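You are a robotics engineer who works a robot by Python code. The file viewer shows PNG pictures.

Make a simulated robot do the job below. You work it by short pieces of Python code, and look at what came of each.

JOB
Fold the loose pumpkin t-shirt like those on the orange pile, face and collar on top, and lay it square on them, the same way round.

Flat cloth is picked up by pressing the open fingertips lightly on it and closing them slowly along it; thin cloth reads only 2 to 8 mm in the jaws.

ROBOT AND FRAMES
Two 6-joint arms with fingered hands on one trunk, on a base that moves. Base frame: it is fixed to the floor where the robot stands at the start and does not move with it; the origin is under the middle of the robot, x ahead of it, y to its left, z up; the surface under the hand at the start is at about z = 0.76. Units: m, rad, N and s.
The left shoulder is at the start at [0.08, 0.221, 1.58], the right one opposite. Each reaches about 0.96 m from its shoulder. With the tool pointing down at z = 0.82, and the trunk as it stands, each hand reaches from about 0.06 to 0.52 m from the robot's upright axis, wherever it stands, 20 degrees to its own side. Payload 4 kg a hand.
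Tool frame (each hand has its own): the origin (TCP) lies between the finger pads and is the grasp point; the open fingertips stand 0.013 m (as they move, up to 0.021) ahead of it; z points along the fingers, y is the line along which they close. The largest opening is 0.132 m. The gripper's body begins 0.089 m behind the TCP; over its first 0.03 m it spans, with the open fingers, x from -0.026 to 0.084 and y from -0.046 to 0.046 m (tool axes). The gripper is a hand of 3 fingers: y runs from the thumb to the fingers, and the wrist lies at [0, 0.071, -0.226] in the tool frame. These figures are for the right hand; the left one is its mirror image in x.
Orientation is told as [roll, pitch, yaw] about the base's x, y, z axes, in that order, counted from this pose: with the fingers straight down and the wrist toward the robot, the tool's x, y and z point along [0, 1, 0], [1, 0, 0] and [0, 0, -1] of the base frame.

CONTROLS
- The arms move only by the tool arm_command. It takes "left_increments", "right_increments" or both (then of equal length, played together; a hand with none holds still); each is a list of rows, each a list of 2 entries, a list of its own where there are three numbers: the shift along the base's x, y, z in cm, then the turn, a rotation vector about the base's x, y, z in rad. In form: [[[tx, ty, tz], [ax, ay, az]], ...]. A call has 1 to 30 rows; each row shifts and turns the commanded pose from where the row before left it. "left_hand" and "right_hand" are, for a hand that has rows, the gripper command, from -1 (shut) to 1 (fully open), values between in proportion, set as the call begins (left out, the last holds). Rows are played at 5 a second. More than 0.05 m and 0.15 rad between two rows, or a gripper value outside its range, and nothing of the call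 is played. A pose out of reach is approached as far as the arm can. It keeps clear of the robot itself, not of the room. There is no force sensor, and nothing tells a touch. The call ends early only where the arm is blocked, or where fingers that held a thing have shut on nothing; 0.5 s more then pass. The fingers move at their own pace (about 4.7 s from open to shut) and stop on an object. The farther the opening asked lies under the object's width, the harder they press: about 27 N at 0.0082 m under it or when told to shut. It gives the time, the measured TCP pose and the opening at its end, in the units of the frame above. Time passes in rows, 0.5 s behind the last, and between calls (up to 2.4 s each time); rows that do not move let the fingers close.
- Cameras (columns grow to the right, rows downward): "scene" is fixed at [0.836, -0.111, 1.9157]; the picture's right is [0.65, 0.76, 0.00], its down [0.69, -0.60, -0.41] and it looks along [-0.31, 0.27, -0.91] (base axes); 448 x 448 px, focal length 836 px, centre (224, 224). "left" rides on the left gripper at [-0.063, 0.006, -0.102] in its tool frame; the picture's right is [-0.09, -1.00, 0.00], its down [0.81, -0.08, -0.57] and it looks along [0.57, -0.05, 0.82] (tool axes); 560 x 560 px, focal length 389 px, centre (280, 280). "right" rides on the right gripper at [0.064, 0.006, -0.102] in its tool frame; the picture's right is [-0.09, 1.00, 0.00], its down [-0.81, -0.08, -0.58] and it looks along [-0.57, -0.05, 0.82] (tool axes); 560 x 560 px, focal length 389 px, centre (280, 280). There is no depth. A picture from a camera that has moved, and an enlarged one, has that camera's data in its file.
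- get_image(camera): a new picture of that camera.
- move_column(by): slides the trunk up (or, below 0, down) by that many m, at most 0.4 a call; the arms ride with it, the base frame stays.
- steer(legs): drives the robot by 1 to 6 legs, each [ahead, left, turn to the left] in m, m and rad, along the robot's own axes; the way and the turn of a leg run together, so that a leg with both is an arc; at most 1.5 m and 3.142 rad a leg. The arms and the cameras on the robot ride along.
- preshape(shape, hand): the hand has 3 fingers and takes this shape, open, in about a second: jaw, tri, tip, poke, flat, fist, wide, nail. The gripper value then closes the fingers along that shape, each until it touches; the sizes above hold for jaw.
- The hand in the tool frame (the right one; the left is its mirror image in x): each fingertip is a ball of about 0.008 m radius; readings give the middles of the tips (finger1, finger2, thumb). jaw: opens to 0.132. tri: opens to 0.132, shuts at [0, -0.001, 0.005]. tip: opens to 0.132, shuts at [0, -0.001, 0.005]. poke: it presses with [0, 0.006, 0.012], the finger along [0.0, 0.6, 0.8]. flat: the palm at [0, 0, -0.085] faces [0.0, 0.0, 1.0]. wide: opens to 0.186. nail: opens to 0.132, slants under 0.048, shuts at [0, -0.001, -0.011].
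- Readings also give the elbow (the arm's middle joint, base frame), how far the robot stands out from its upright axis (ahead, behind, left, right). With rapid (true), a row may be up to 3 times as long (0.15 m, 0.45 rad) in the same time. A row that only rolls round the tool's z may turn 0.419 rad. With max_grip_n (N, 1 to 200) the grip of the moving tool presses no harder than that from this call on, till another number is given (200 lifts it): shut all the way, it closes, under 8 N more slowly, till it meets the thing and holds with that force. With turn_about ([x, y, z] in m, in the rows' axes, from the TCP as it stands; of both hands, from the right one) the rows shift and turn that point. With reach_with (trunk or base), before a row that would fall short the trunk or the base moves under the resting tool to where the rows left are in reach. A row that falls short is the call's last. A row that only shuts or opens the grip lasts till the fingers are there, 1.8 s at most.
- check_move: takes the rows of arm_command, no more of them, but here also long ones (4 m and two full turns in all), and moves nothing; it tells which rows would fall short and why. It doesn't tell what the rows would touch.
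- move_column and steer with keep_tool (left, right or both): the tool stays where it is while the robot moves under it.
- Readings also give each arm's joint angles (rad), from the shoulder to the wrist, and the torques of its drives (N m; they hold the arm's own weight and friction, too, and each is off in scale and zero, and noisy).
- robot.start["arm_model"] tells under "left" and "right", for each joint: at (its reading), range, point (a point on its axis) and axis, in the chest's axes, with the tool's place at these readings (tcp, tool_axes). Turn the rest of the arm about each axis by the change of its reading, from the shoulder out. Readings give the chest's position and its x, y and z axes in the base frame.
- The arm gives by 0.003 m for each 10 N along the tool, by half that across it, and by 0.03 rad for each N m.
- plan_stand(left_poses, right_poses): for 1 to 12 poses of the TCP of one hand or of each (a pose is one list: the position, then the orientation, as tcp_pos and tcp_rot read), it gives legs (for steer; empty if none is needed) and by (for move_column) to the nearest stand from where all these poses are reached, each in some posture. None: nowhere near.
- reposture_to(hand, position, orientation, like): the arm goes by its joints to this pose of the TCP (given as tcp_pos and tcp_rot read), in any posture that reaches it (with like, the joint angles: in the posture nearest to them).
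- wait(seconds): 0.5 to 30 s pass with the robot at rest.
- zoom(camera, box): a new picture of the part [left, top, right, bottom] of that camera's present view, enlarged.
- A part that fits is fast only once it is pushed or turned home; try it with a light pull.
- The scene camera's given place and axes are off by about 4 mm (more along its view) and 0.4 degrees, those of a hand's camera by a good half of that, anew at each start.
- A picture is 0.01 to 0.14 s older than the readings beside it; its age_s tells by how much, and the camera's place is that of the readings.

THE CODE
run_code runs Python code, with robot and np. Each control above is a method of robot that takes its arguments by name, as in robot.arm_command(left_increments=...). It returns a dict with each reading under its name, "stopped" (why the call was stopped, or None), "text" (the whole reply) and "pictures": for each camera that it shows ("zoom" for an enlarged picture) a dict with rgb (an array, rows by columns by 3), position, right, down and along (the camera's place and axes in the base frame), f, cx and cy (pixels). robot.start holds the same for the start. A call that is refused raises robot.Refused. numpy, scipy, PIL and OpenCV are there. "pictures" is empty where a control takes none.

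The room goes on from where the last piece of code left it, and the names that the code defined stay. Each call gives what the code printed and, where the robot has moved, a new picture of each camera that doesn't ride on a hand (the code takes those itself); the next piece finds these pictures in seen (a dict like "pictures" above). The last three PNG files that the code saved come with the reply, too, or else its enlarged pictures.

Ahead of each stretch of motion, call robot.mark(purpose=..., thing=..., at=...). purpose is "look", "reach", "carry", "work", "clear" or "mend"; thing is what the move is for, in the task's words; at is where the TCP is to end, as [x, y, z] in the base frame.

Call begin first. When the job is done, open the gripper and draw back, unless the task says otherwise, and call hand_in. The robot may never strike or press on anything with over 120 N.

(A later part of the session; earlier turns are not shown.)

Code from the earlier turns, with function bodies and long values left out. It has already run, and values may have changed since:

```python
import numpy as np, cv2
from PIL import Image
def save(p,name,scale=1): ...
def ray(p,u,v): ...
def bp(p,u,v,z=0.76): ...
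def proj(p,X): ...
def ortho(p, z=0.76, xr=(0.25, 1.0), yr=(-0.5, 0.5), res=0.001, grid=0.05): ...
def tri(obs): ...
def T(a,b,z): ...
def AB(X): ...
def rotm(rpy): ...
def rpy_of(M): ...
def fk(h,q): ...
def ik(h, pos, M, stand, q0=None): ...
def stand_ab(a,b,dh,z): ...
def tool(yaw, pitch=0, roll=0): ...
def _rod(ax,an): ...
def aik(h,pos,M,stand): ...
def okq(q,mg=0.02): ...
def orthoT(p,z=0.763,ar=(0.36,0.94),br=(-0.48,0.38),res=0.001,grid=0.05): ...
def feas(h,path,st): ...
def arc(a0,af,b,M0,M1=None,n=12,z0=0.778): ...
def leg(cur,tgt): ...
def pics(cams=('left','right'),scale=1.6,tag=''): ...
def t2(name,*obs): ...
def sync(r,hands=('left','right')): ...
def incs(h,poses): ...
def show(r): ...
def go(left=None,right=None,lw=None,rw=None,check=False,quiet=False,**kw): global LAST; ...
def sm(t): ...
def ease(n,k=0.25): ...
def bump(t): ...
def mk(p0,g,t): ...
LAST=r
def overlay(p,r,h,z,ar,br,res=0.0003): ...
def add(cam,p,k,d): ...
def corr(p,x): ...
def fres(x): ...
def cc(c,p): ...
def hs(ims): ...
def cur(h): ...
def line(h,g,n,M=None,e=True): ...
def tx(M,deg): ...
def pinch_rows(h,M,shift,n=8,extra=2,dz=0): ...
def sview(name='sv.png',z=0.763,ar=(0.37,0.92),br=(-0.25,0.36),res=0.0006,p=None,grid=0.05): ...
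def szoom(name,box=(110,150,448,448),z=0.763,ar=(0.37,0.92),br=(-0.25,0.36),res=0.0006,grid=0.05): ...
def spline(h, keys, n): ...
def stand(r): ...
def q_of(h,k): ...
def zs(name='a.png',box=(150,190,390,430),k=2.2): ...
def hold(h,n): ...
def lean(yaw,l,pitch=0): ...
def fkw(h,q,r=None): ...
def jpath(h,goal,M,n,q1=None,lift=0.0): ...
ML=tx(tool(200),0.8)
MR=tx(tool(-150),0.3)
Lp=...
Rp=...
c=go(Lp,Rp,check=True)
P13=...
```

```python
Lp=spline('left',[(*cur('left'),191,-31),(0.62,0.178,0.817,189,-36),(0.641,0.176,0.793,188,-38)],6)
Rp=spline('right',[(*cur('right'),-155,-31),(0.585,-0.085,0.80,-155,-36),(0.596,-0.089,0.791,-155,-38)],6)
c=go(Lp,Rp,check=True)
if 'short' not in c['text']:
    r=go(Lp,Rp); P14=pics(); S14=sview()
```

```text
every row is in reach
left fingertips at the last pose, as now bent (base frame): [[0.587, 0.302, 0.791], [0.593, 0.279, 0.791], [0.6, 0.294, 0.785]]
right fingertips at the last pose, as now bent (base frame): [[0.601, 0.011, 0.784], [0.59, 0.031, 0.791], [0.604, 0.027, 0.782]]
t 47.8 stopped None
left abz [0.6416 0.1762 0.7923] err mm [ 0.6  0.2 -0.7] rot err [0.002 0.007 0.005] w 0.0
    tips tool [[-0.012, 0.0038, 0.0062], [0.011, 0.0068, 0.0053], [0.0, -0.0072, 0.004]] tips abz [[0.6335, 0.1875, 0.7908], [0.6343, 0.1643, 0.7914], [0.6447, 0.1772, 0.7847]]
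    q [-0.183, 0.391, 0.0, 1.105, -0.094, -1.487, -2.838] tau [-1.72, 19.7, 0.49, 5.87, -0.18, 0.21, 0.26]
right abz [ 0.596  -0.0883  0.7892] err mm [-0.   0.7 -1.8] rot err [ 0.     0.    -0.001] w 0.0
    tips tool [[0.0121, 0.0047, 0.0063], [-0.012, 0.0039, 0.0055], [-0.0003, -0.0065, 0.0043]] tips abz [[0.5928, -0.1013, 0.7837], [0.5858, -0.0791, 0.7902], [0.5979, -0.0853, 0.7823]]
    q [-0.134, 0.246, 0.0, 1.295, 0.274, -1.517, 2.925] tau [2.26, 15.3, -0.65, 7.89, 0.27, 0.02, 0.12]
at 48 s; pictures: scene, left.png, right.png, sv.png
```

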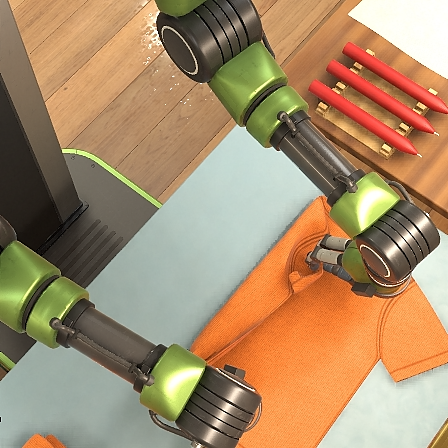

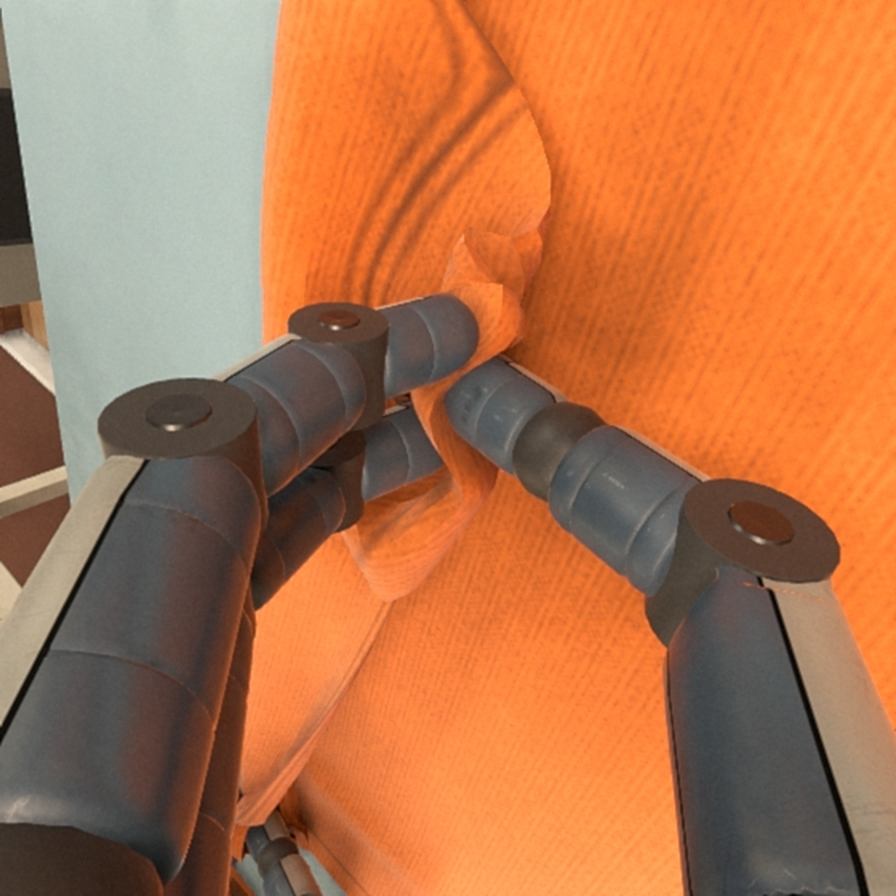

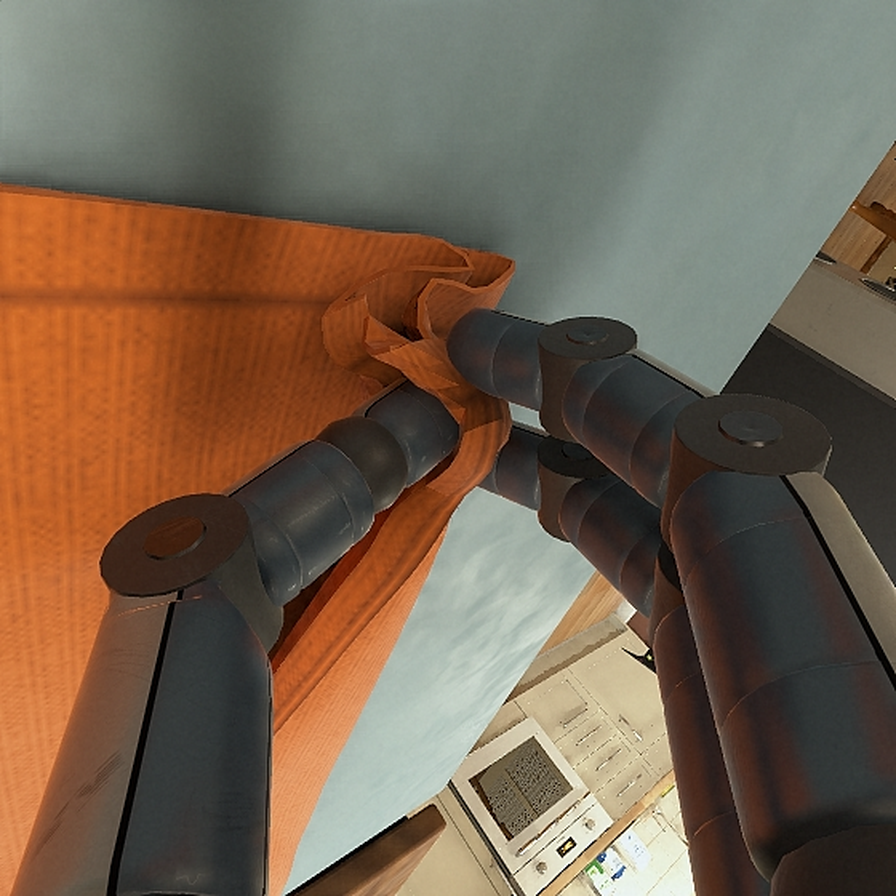

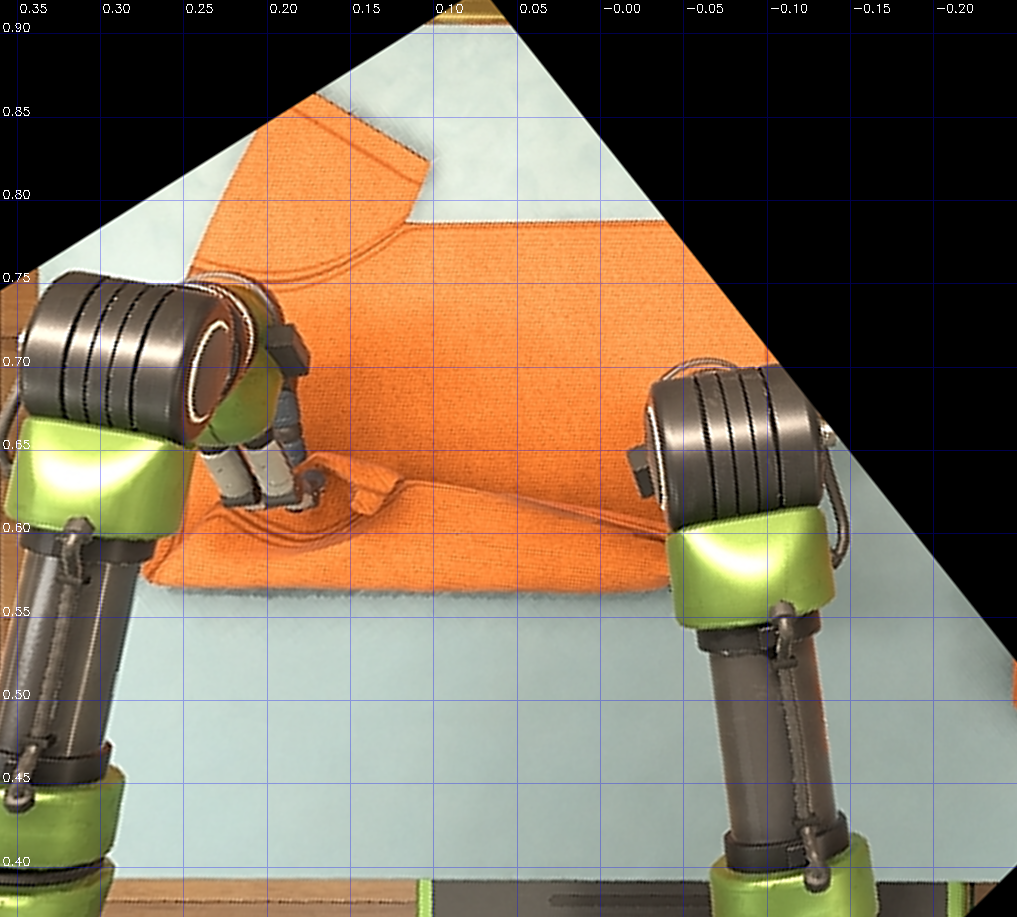

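```python
Lp=line('left',[0.617,0.178,0.792],5,tool(188,-36))
Rp=line('right',[0.570,-0.088,0.786],5,tool(-155,-34))
r=go(Lp,Rp); P15=pics(); S15=sview()
```

```text
t 50.2 stopped None
left abz [0.6175 0.1783 0.7921] err mm [0.5 0.3 0.1] rot err [0.004 0.004 0.006] w 0.0
    tips tool [[-0.012, 0.0038, 0.0062], [0.011, 0.0068, 0.0053], [0.0, -0.0072, 0.004]] tips abz [[0.6094, 0.1896, 0.7904], [0.6102, 0.1664, 0.7909], [0.6209, 0.1793, 0.7847]]
    q [-0.192, 0.288, 0.0, 1.264, -0.105, -1.508, -2.831] tau [-1.72, 17.25, -0.28, 5.9, -0.38, 0.27, 0.25]
right abz [ 0.5699 -0.0881  0.7843] err mm [-0.1 -0.1 -1.7] rot err [ 0.001  0.001 -0.002] w 0.0
    tips tool [[0.0121, 0.0047, 0.0063], [-0.012, 0.0039, 0.0055], [-0.0003, -0.0065, 0.0043]] tips abz [[0.567, -0.1011, 0.7786], [0.5597, -0.0789, 0.7846], [0.5722, -0.0851, 0.7775]]
    q [-0.148, 0.129, 0.0, 1.45, 0.265, -1.482, 2.932] tau [1.29, 13.48, -0.06, 7.71, 0.27, -0.02, 0.17]
at 51 s; pictures: scene, left.png, right.png, sv.png
```

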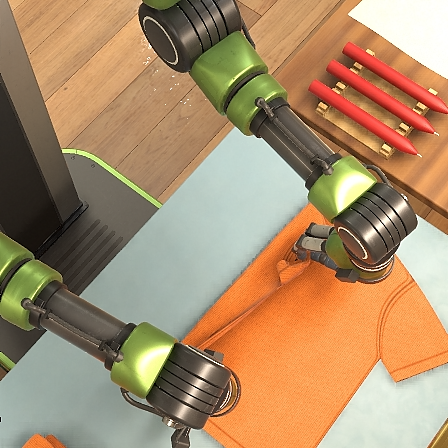

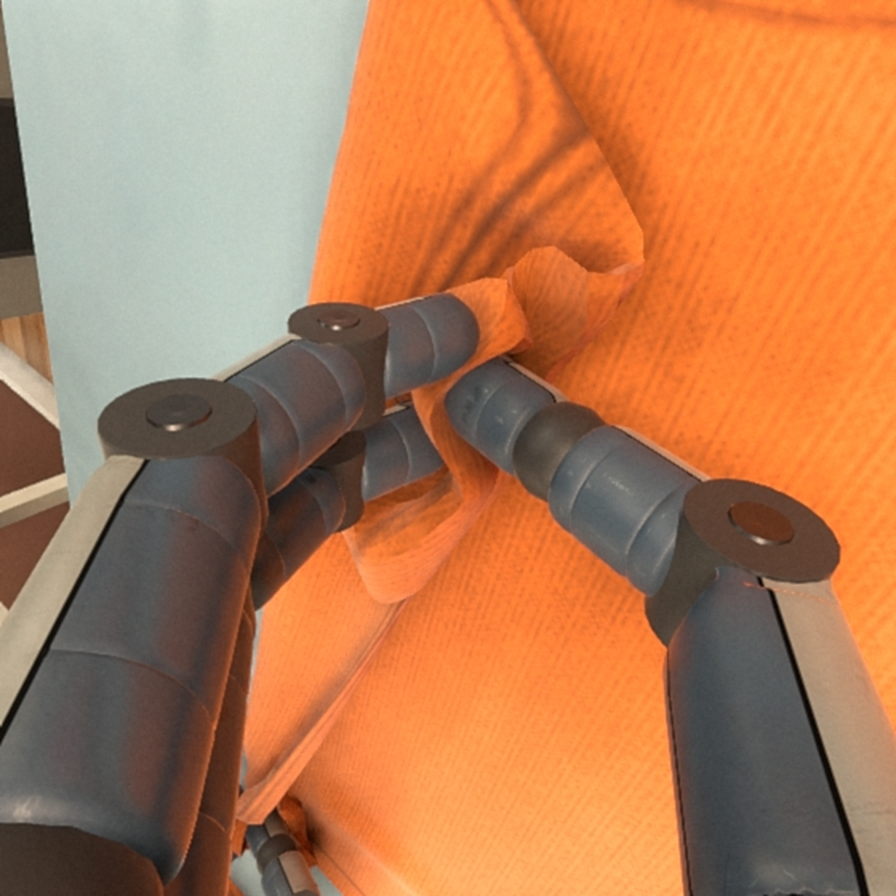

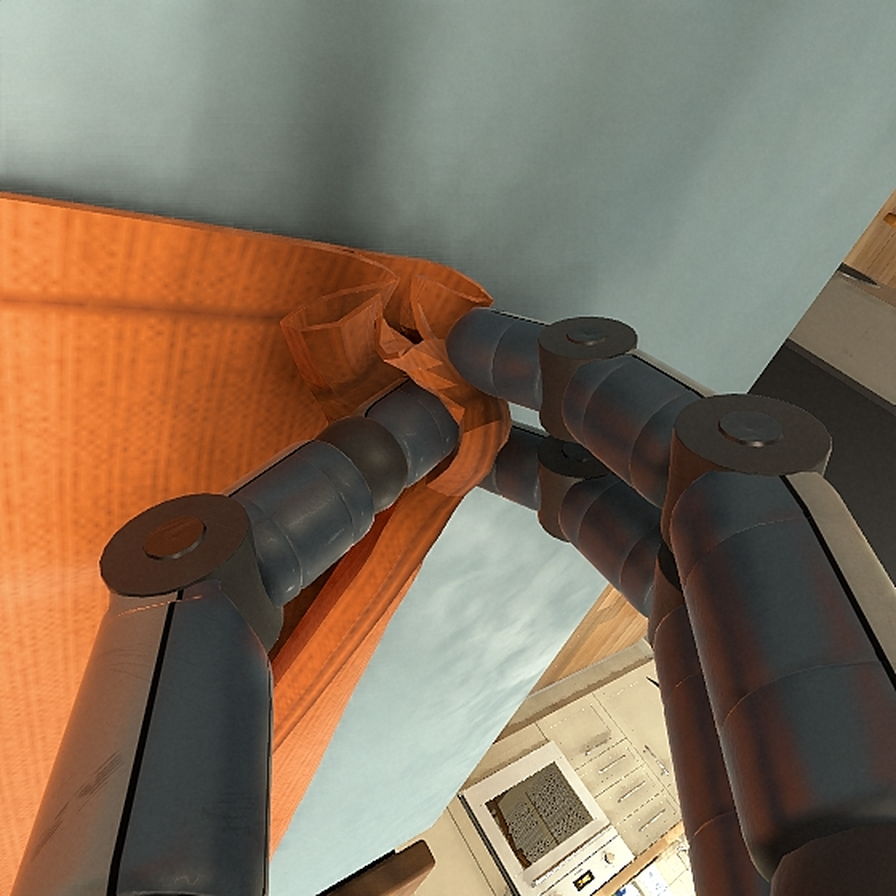

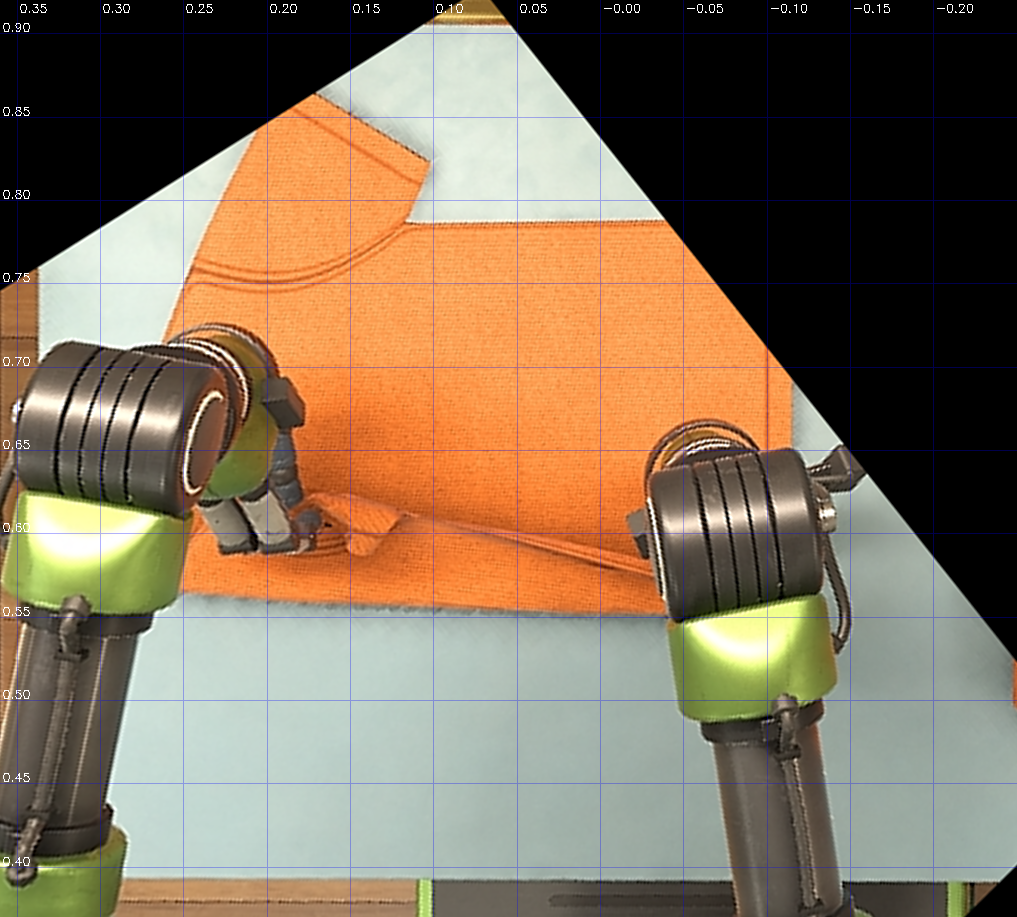

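```python
robot.mark(purpose='mend',thing='shoulder end of the near fold',at=T(0.612,0.176,0.792).tolist())
Lp=spline('left',[(*cur('left'),188,-36),(0.595,0.177,0.815,190,-31),(0.572,0.175,0.833,192,-26)],5)
r=go(Lp); P16=pics(('left',))
Image.fromarray(orthoT(cc('left',P16['left']),0.768,(0.5,0.72),(-0.13,0.30),0.0005,0.02)).save('ov.png')
```

```text
t 52.0 stopped None
left abz [0.5719 0.1752 0.8327] err mm [-0.1  0.2 -0.3] rot err [0.007 0.006 0.001] w 0.0
    tips tool [[-0.012, 0.0038, 0.0062], [0.0122, 0.0062, 0.0056], [0.0, -0.0072, 0.004]] tips abz [[0.5636, 0.1862, 0.83], [0.5663, 0.162, 0.8292], [0.5765, 0.1767, 0.826]]
    q [-0.253, 0.061, 0.0, 1.702, -0.194, -1.574, -2.731] tau [-1.16, 12.74, -0.11, 6.33, -0.33, 0.08, 0.12]
right abz [ 0.5698 -0.0881  0.7843] err mm [-0.2 -0.1 -1.7] rot err [ 0.001  0.001 -0.002] w 0.0
    tips tool [[0.0121, 0.0047, 0.0063], [-0.012, 0.0039, 0.0055], [-0.0003, -0.0065, 0.0043]] tips abz [[0.5669, -0.1011, 0.7786], [0.5596, -0.0789, 0.7846], [0.5721, -0.0851, 0.7775]]
    q [-0.148, 0.131, 0.0, 1.449, 0.265, -1.482, 2.932] tau [1.57, 13.63, -0.45, 7.07, 0.32, 0.06, 0.19]
at 52 s; pictures: scene, left.png, ov.png
```

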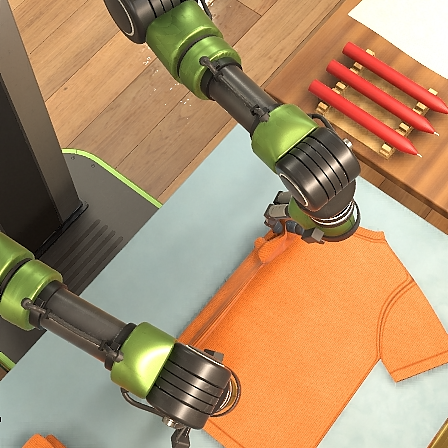

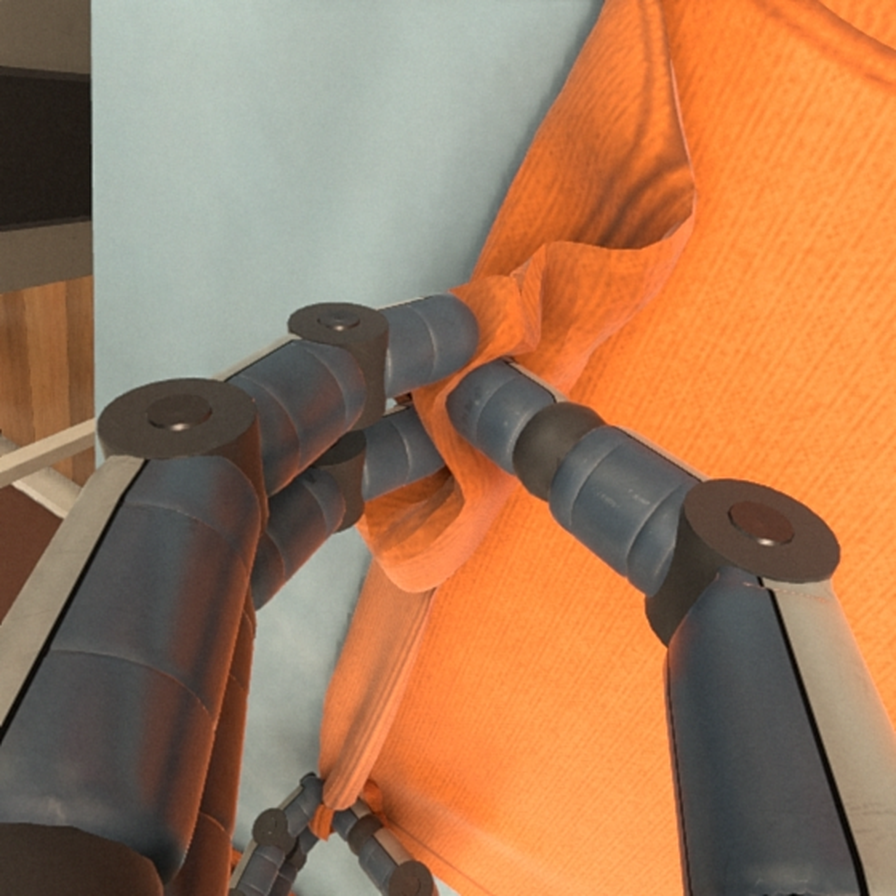

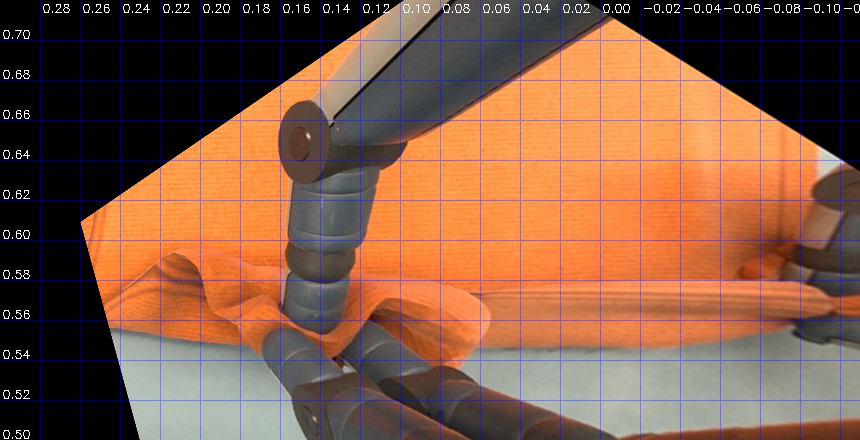

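```python
robot.mark(purpose='work',thing='fold the near side of the t-shirt in',at=T(0.613,0.176,0.791).tolist())
Lp=spline('left',[(*cur('left'),192,-26),(0.597,0.176,0.813,190,-32),(0.614,0.176,0.791,188,-36)],5)
r=go(Lp,quiet=True)
robot.mark(purpose='clear',thing='near side of the t-shirt',at=T(0.62,0.176,0.795).tolist())
Lp=hold('left',4)+line('left',[0.621,0.176,0.796],5,tool(188,-30))
Rp=hold('right',4)+line('right',[0.579,-0.086,0.791],5,tool(-155,-26))
r=go(Lp,Rp,lw=0.034,rw=0.034); P17=pics(); S17=sview()
```

```text
t 57.1 stopped None
left abz [0.622  0.1765 0.796 ] err mm [1.  0.5 0. ] rot err [0.003 0.003 0.004] w 0.0333
    tips tool [[-0.0116, 0.0258, 0.0051], [0.0121, 0.025, 0.0049], [0.0002, -0.0261, 0.004]] tips abz [[0.5959, 0.1842, 0.8053], [0.5997, 0.1609, 0.8033], [0.6424, 0.18, 0.7796]]
    q [-0.202, 0.23, 0.0, 1.375, -0.126, -1.459, -2.815] tau [-1.25, 15.29, -0.14, 6.3, -0.07, 0.2, 0.19]
right abz [ 0.579  -0.0857  0.7896] err mm [-0.   0.3 -1.4] rot err [ 0.001 -0.    -0.003] w 0.0361
    tips tool [[0.012, 0.0254, 0.005], [-0.0122, 0.0244, 0.005], [0.0002, -0.0306, 0.005]] tips abz [[0.5606, -0.1073, 0.793], [0.5523, -0.0849, 0.7971], [0.6018, -0.073, 0.7729]]
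    q [-0.162, 0.066, 0.0, 1.566, 0.243, -1.396, 2.923] tau [1.62, 11.77, -0.94, 7.14, 0.09, 0.12, 0.22]
at 58 s; pictures: scene, left.png, right.png, sv.png
```

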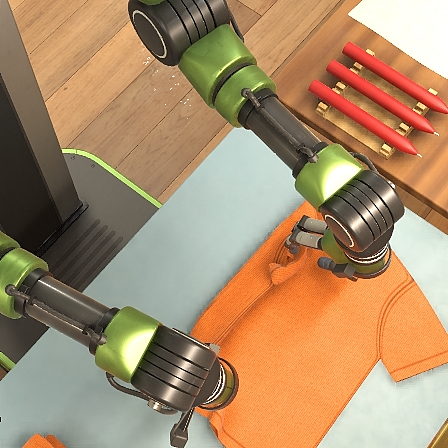

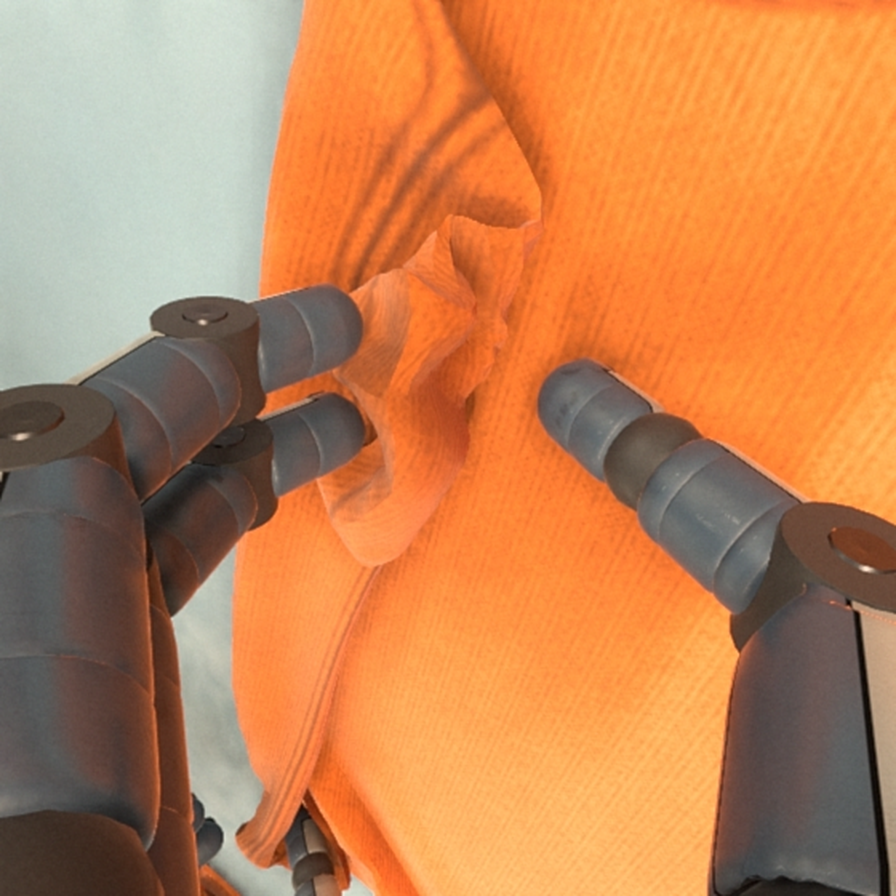

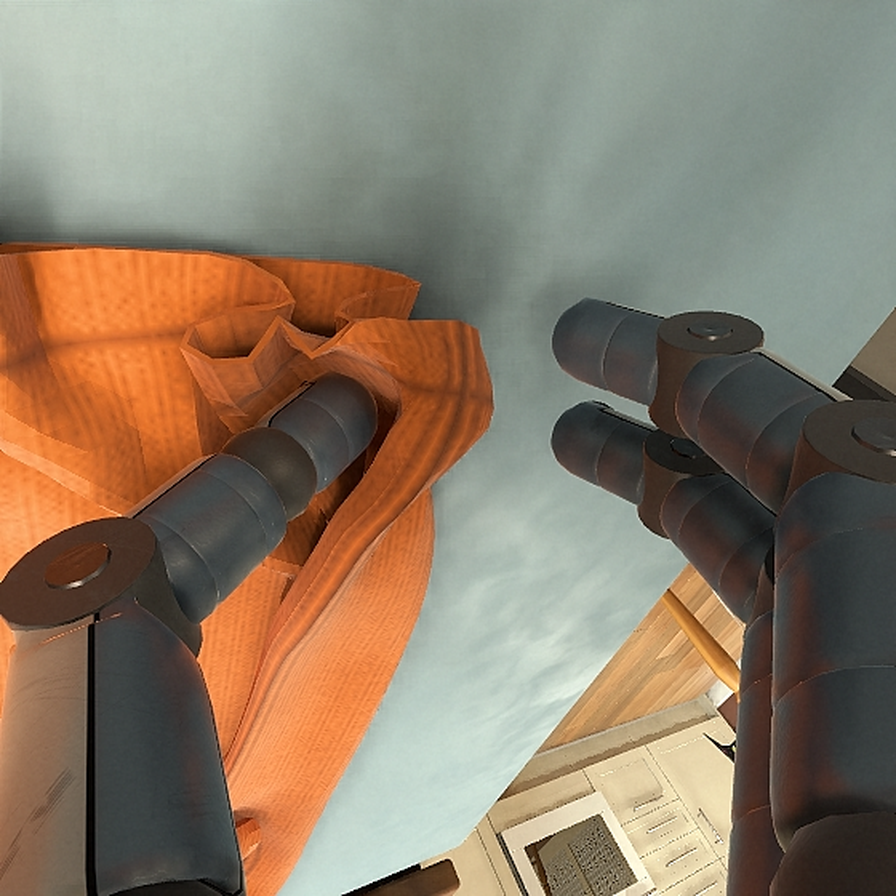

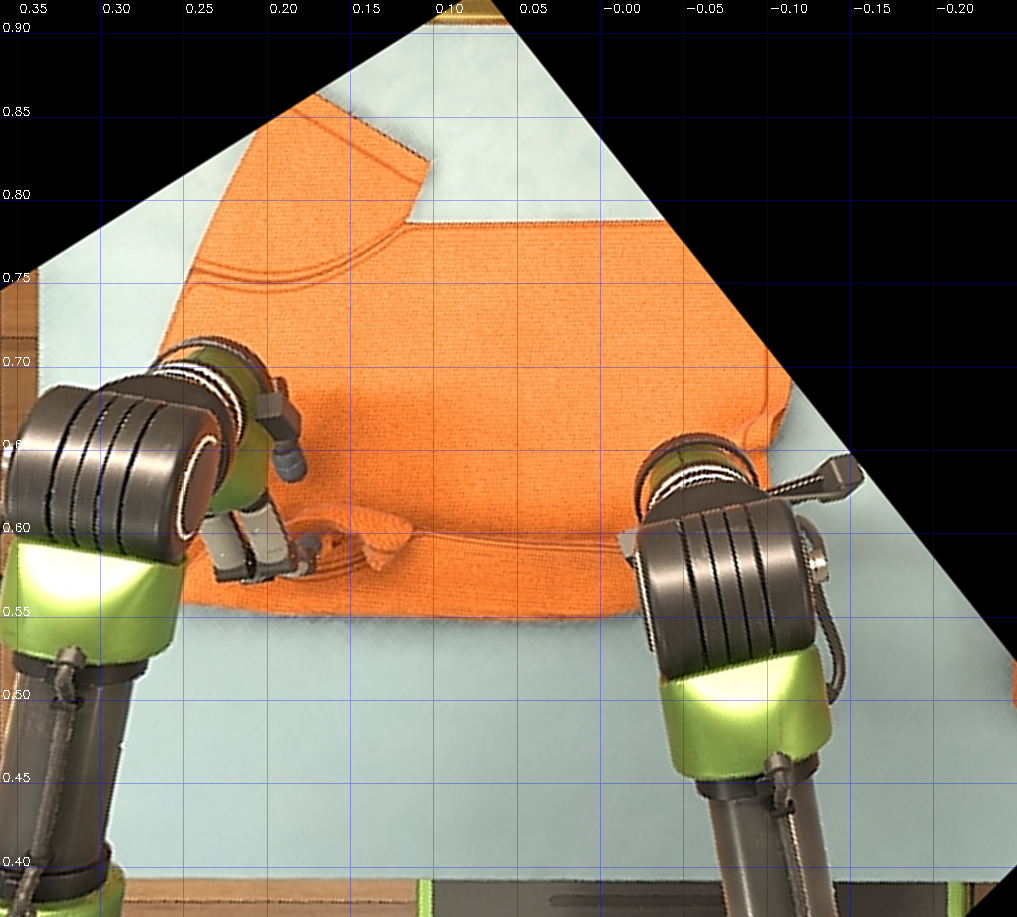

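```python
Image.fromarray(hs([orthoT(cc('left',P17['left']),0.77,(0.5,0.72),(-0.13,0.30),0.0005,0.02),orthoT(cc('right',P17['right']),0.768,(0.5,0.72),(-0.15,0.02),0.0005,0.02)])).save('ov.png')
p=robot.zoom(camera='left',box=[120,420,260,560])['pictures']['zoom']; save(p,'a.png',1.4)
p=robot.zoom(camera='right',box=[40,110,340,410])['pictures']['zoom']; save(p,'b.png',1.6)
```

```text
at 58 s; pictures: ov.png, a.png, b.png
```

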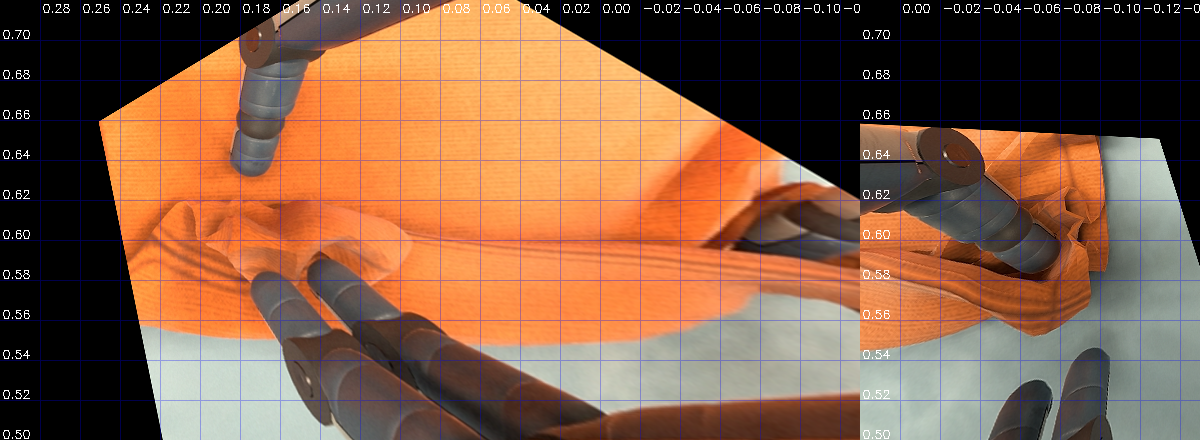

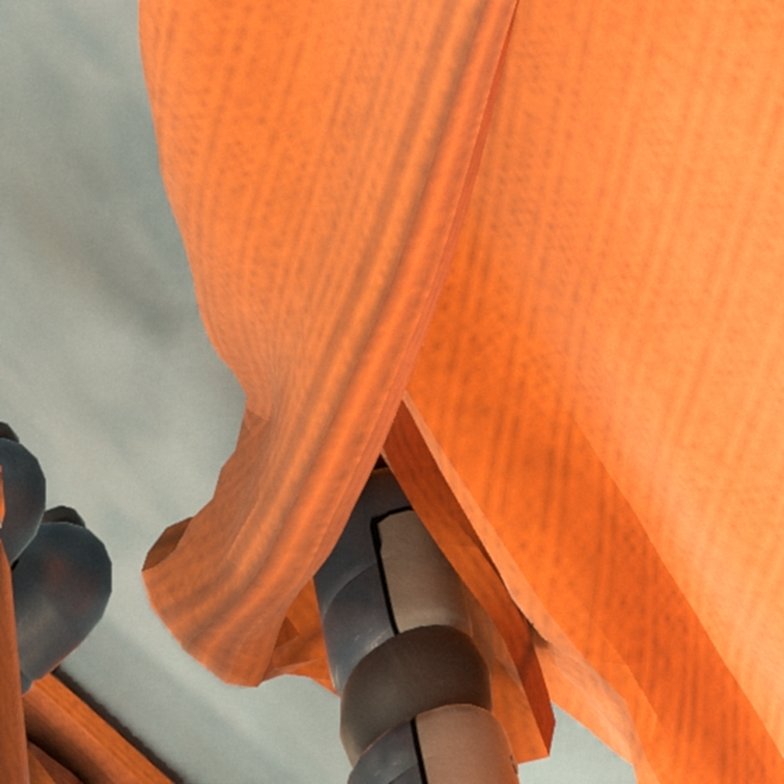

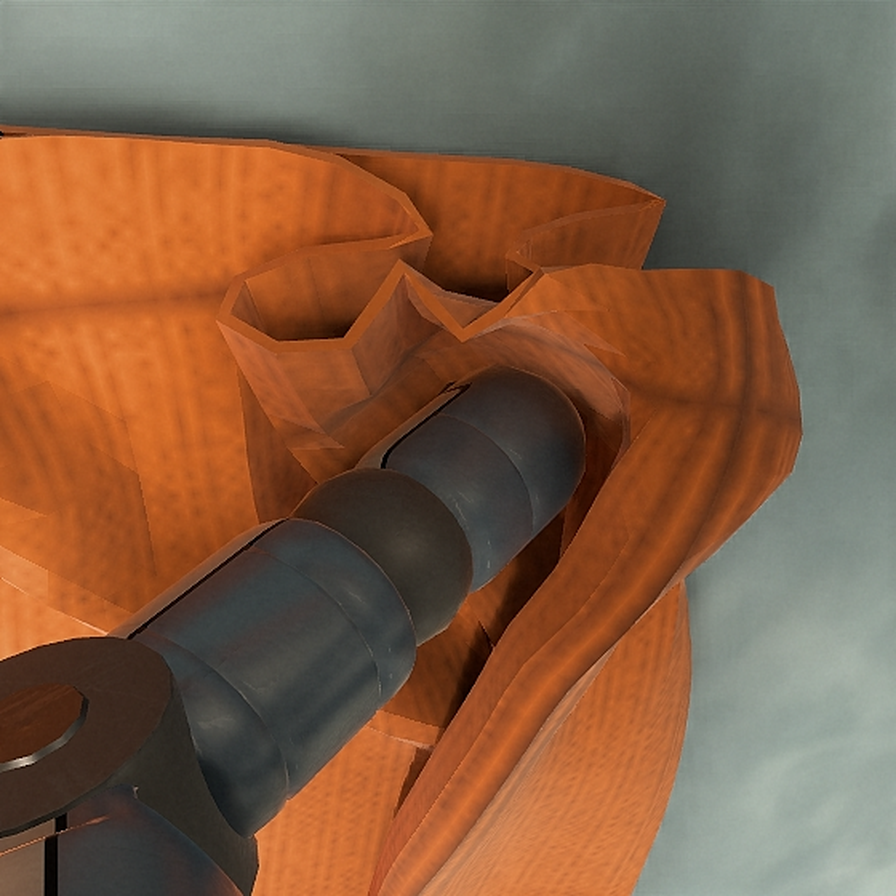

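```python
zl=cc('left',robot.zoom(camera='left',box=[120,420,260,560])['pictures']['zoom']); zr=cc('right',robot.zoom(camera='right',box=[40,110,340,410])['pictures']['zoom'])
t2('stitch/seam',(zl,190/1.4,652/1.4),(zr,748/1.6,410/1.6))
t2('corner',(zl,215/1.4,678/1.4),(zr,745/1.6,272/1.6))
t2('corner b',(zl,146/1.4,570/1.4),(zr,800/1.6,440/1.6))
for z in (0.775,0.785,0.795): print(z,AB(bp(zr,748/1.6,410/1.6,z)),AB(bp(zr,745/1.6,272/1.6,z)),AB(bp(zr,600/1.6,650/1.6,z)))
im=np.array(Image.open('a.png')); print(im.shape)
for t in AB(np.array(LAST['right_tcp_pos'])+np.array(LAST['right_fingertips'])@rotm(LAST['right_tcp_rot']).T): print(proj(zl,T(*t))[0]*1.4,proj(zr,T(*t))[0]*1.6)
```

```text
stitch/seam [ 0.5841 -0.093   0.7924] [0.001 0.001]
corner [ 0.5867 -0.1053  0.7886] [0.0002 0.0002]
corner b [ 0.5741 -0.0879  0.7902] [0.0008 0.0008]
0.775 [ 0.5689 -0.0808  0.775 ] [ 0.5766 -0.0986  0.775 ] [ 0.5764 -0.041   0.775 ]
0.785 [ 0.5769 -0.0876  0.785 ] [ 0.5838 -0.1035  0.785 ] [ 0.5836 -0.0519  0.785 ]
0.795 [ 0.5848 -0.0943  0.795 ] [ 0.5909 -0.1084  0.795 ] [ 0.5907 -0.0628  0.795 ]
(784, 784, 3)
[ 46.4614 588.1946] [984.7833 301.2207]
[-22.2643 499.72  ] [968.701  499.2852]
[403.4224 539.0015] [463.3177 446.9005]
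at 58 s; pictures: 120_zoom.png, 121_zoom.png
```

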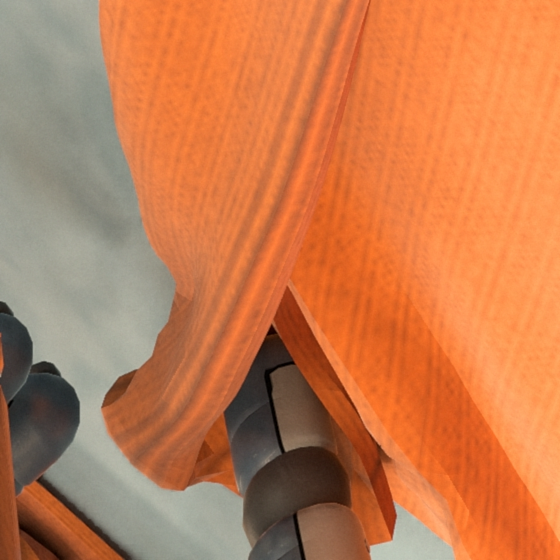

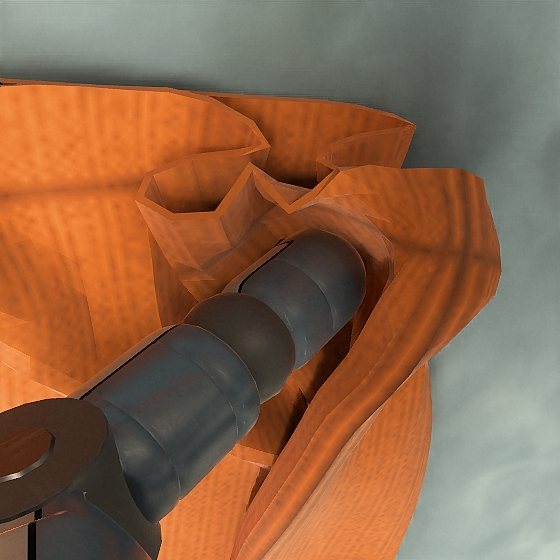

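```python
def at(pt,tp,M): return np.array(pt)-AB(M@np.array(tp))   # TCP (abz) that puts tool point tp at pt
robot.mark(purpose='mend',thing='hem end and cuff of the near fold',at=T(0.55,-0.098,0.79).tolist())
M=tool(188,8); g=at([0.570,0.168,0.784],[0,0.043,0.005],M); print(g)
Lp=spline('left',[(*cur('left'),188,-30),(0.618,0.176,0.803,188,-16),(0.613,0.175,0.804,188,-2),(*g,188,8)],10)
Rp=line('right',cur('right')+[-0.030,-0.013,-0.0005],10)
c=go(Lp,Rp,check=True)
if 'short' not in c['text']:
    r=go(Lp,Rp,lw=0.07); P18=pics(); S18=sview()
```

```text
[0.6115 0.174  0.7949]
every row is in reach
left fingertips at the last pose, as now bent (base frame): [[0.541, 0.288, 0.786], [0.55, 0.266, 0.786], [0.594, 0.294, 0.794]]
right fingertips at the last pose, as now bent (base frame): [[0.543, -0.02, 0.793], [0.531, 0.001, 0.797], [0.576, 0.02, 0.775]]
t 60.1 stopped None
left abz [0.6121 0.174  0.7944] err mm [ 0.6 -0.  -0.5] rot err [0.005 0.001 0.001] w 0.0697
    tips tool [[-0.012, 0.0418, 0.0049], [0.0112, 0.0424, 0.005], [0.0004, -0.0442, 0.0037]] tips abz [[0.5701, 0.1801, 0.7836], [0.5728, 0.157, 0.7838], [0.656, 0.1798, 0.7968]]
    q [-0.319, -0.192, 0.0, 1.798, -0.433, -0.866, -2.522] tau [-1.72, 6.39, -0.05, 7.22, -0.47, 0.68, 0.22]
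right abz [ 0.5489 -0.0992  0.7885] err mm [-0.1 -0.2 -2. ] rot err [-0.     0.002 -0.003] w 0.0343
    tips tool [[0.012, 0.0254, 0.005], [-0.0122, 0.0244, 0.005], [0.0002, -0.0267, 0.0035]] tips abz [[0.5305, -0.1208, 0.7919], [0.5222, -0.0984, 0.796], [0.5692, -0.0882, 0.7747]]
    q [-0.14, -0.016, 0.0, 1.655, 0.248, -1.41, 2.904] tau [1.03, 9.75, -0.35, 9.08, 0.2, 0.06, 0.16]
at 60 s; pictures: scene, left.png, right.png, sv.png
```

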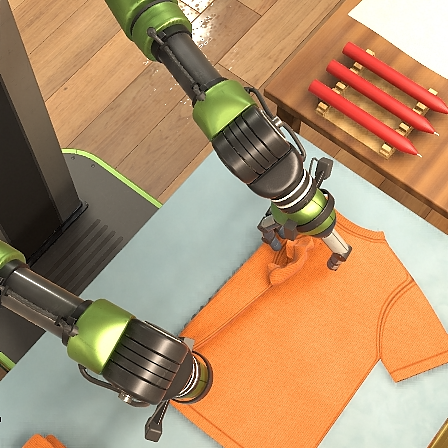

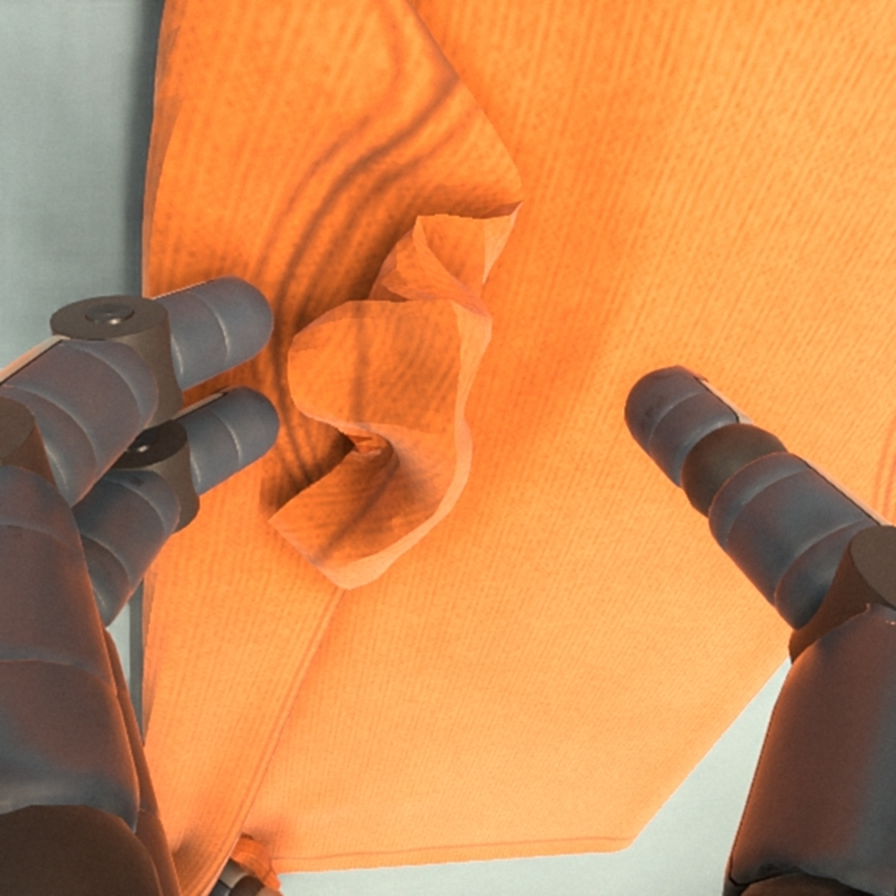

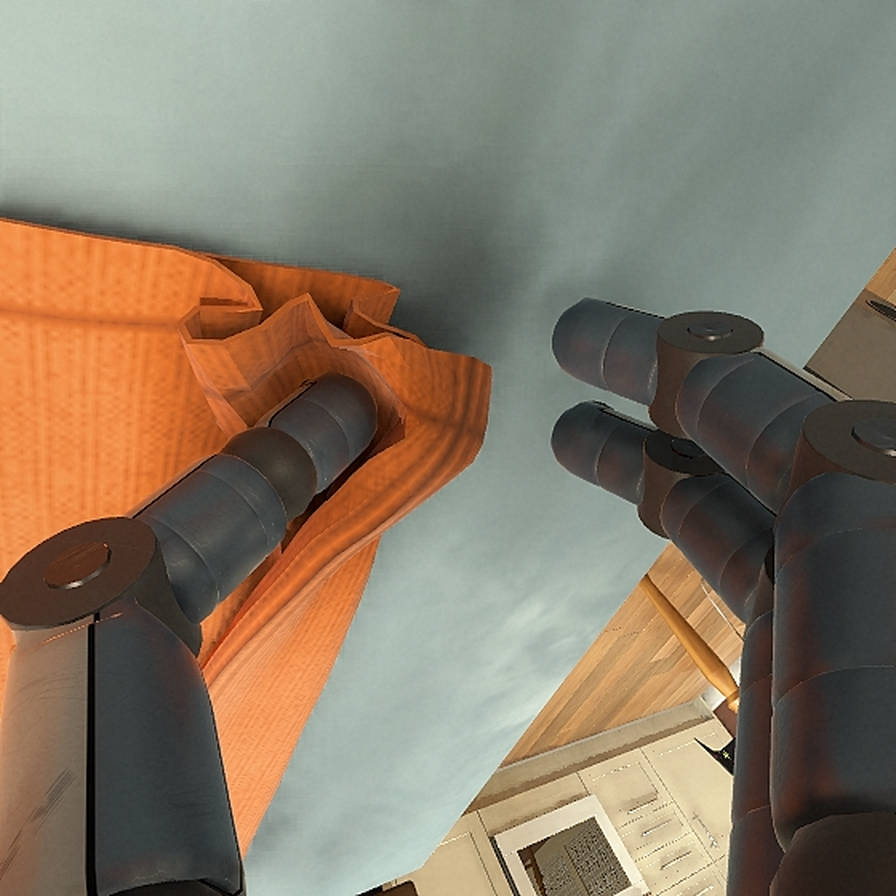

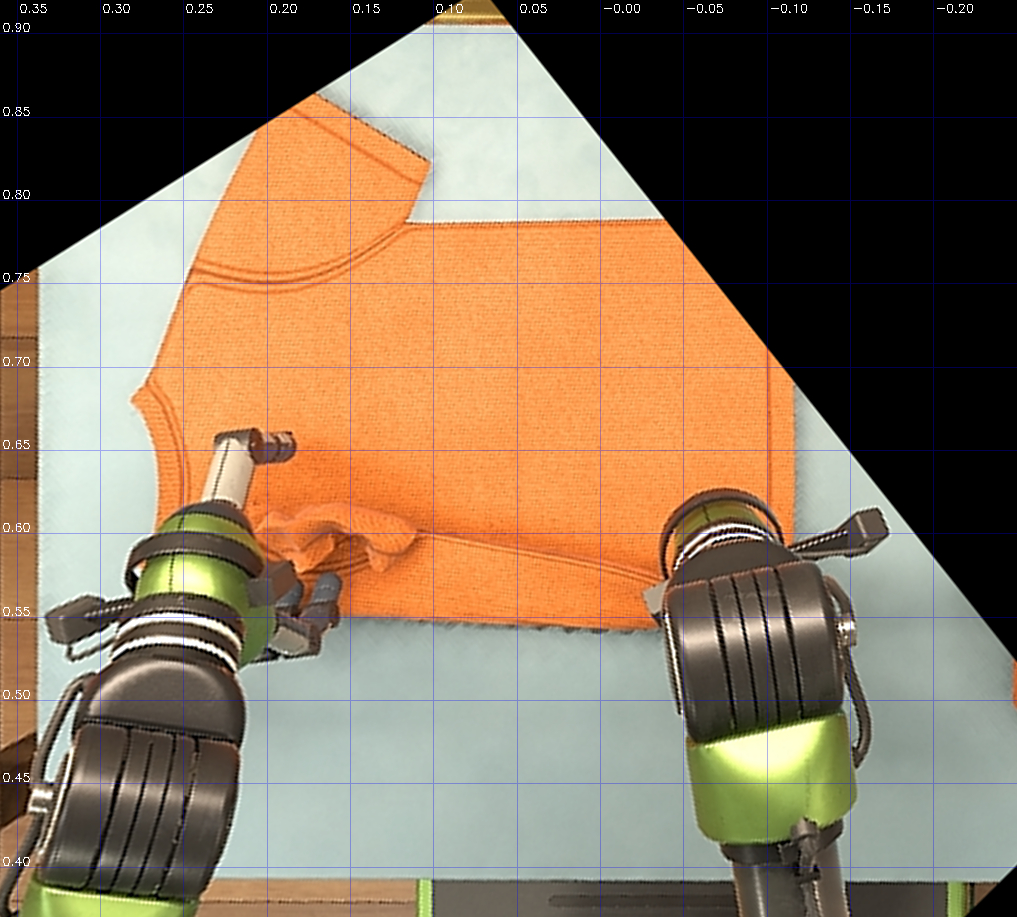

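```python
M=tool(188,8)
ks=[(*cur('left'),188,8)]+[(*at(p,[0,0.043,0.005],M),188,8) for p in ([0.587,0.168,0.7795],[0.606,0.166,0.779],[0.628,0.162,0.779])]
Lp=spline('left',ks,9)
Rp=line('right',cur('right')+[0.001,-0.002,0.001],3)+[]; Rp=Rp+[Rp[-1]]*6
r=go(Lp,Rp,rw=0); P19=pics(); S19=sview()
```

```text
t 62.5 stopped None
left abz [0.6697 0.1684 0.7893] err mm [ 0.2  0.5 -0.6] rot err [0.005 0.001 0.002] w 0.0697
    tips tool [[-0.0122, 0.043, 0.0055], [0.0112, 0.0424, 0.005], [0.0004, -0.0442, 0.0037]] tips abz [[0.6266, 0.1745, 0.7778], [0.6304, 0.1514, 0.7787], [0.7136, 0.1743, 0.7917]]
    q [-0.284, -0.04, 0.0, 1.634, -0.408, -0.841, -2.559] tau [-1.3, 11.15, -0.47, 6.75, -0.25, 0.69, 0.19]
right abz [ 0.55   -0.1007  0.7894] err mm [-0.   0.3 -2.1] rot err [-0.     0.002 -0.003] w 0.0
    tips tool [[0.0122, 0.0064, 0.0065], [-0.0126, 0.0058, 0.0059], [-0.0002, -0.0036, 0.0051]] tips abz [[0.5465, -0.1145, 0.7838], [0.5379, -0.0917, 0.7888], [0.5506, -0.099, 0.7834]]
    q [-0.136, -0.014, 0.0, 1.656, 0.248, -1.414, 2.901] tau [1.93, 9.95, -0.79, 8.76, 0.14, 0.18, 0.23]
at 63 s; pictures: scene, left.png, right.png, sv.png
```

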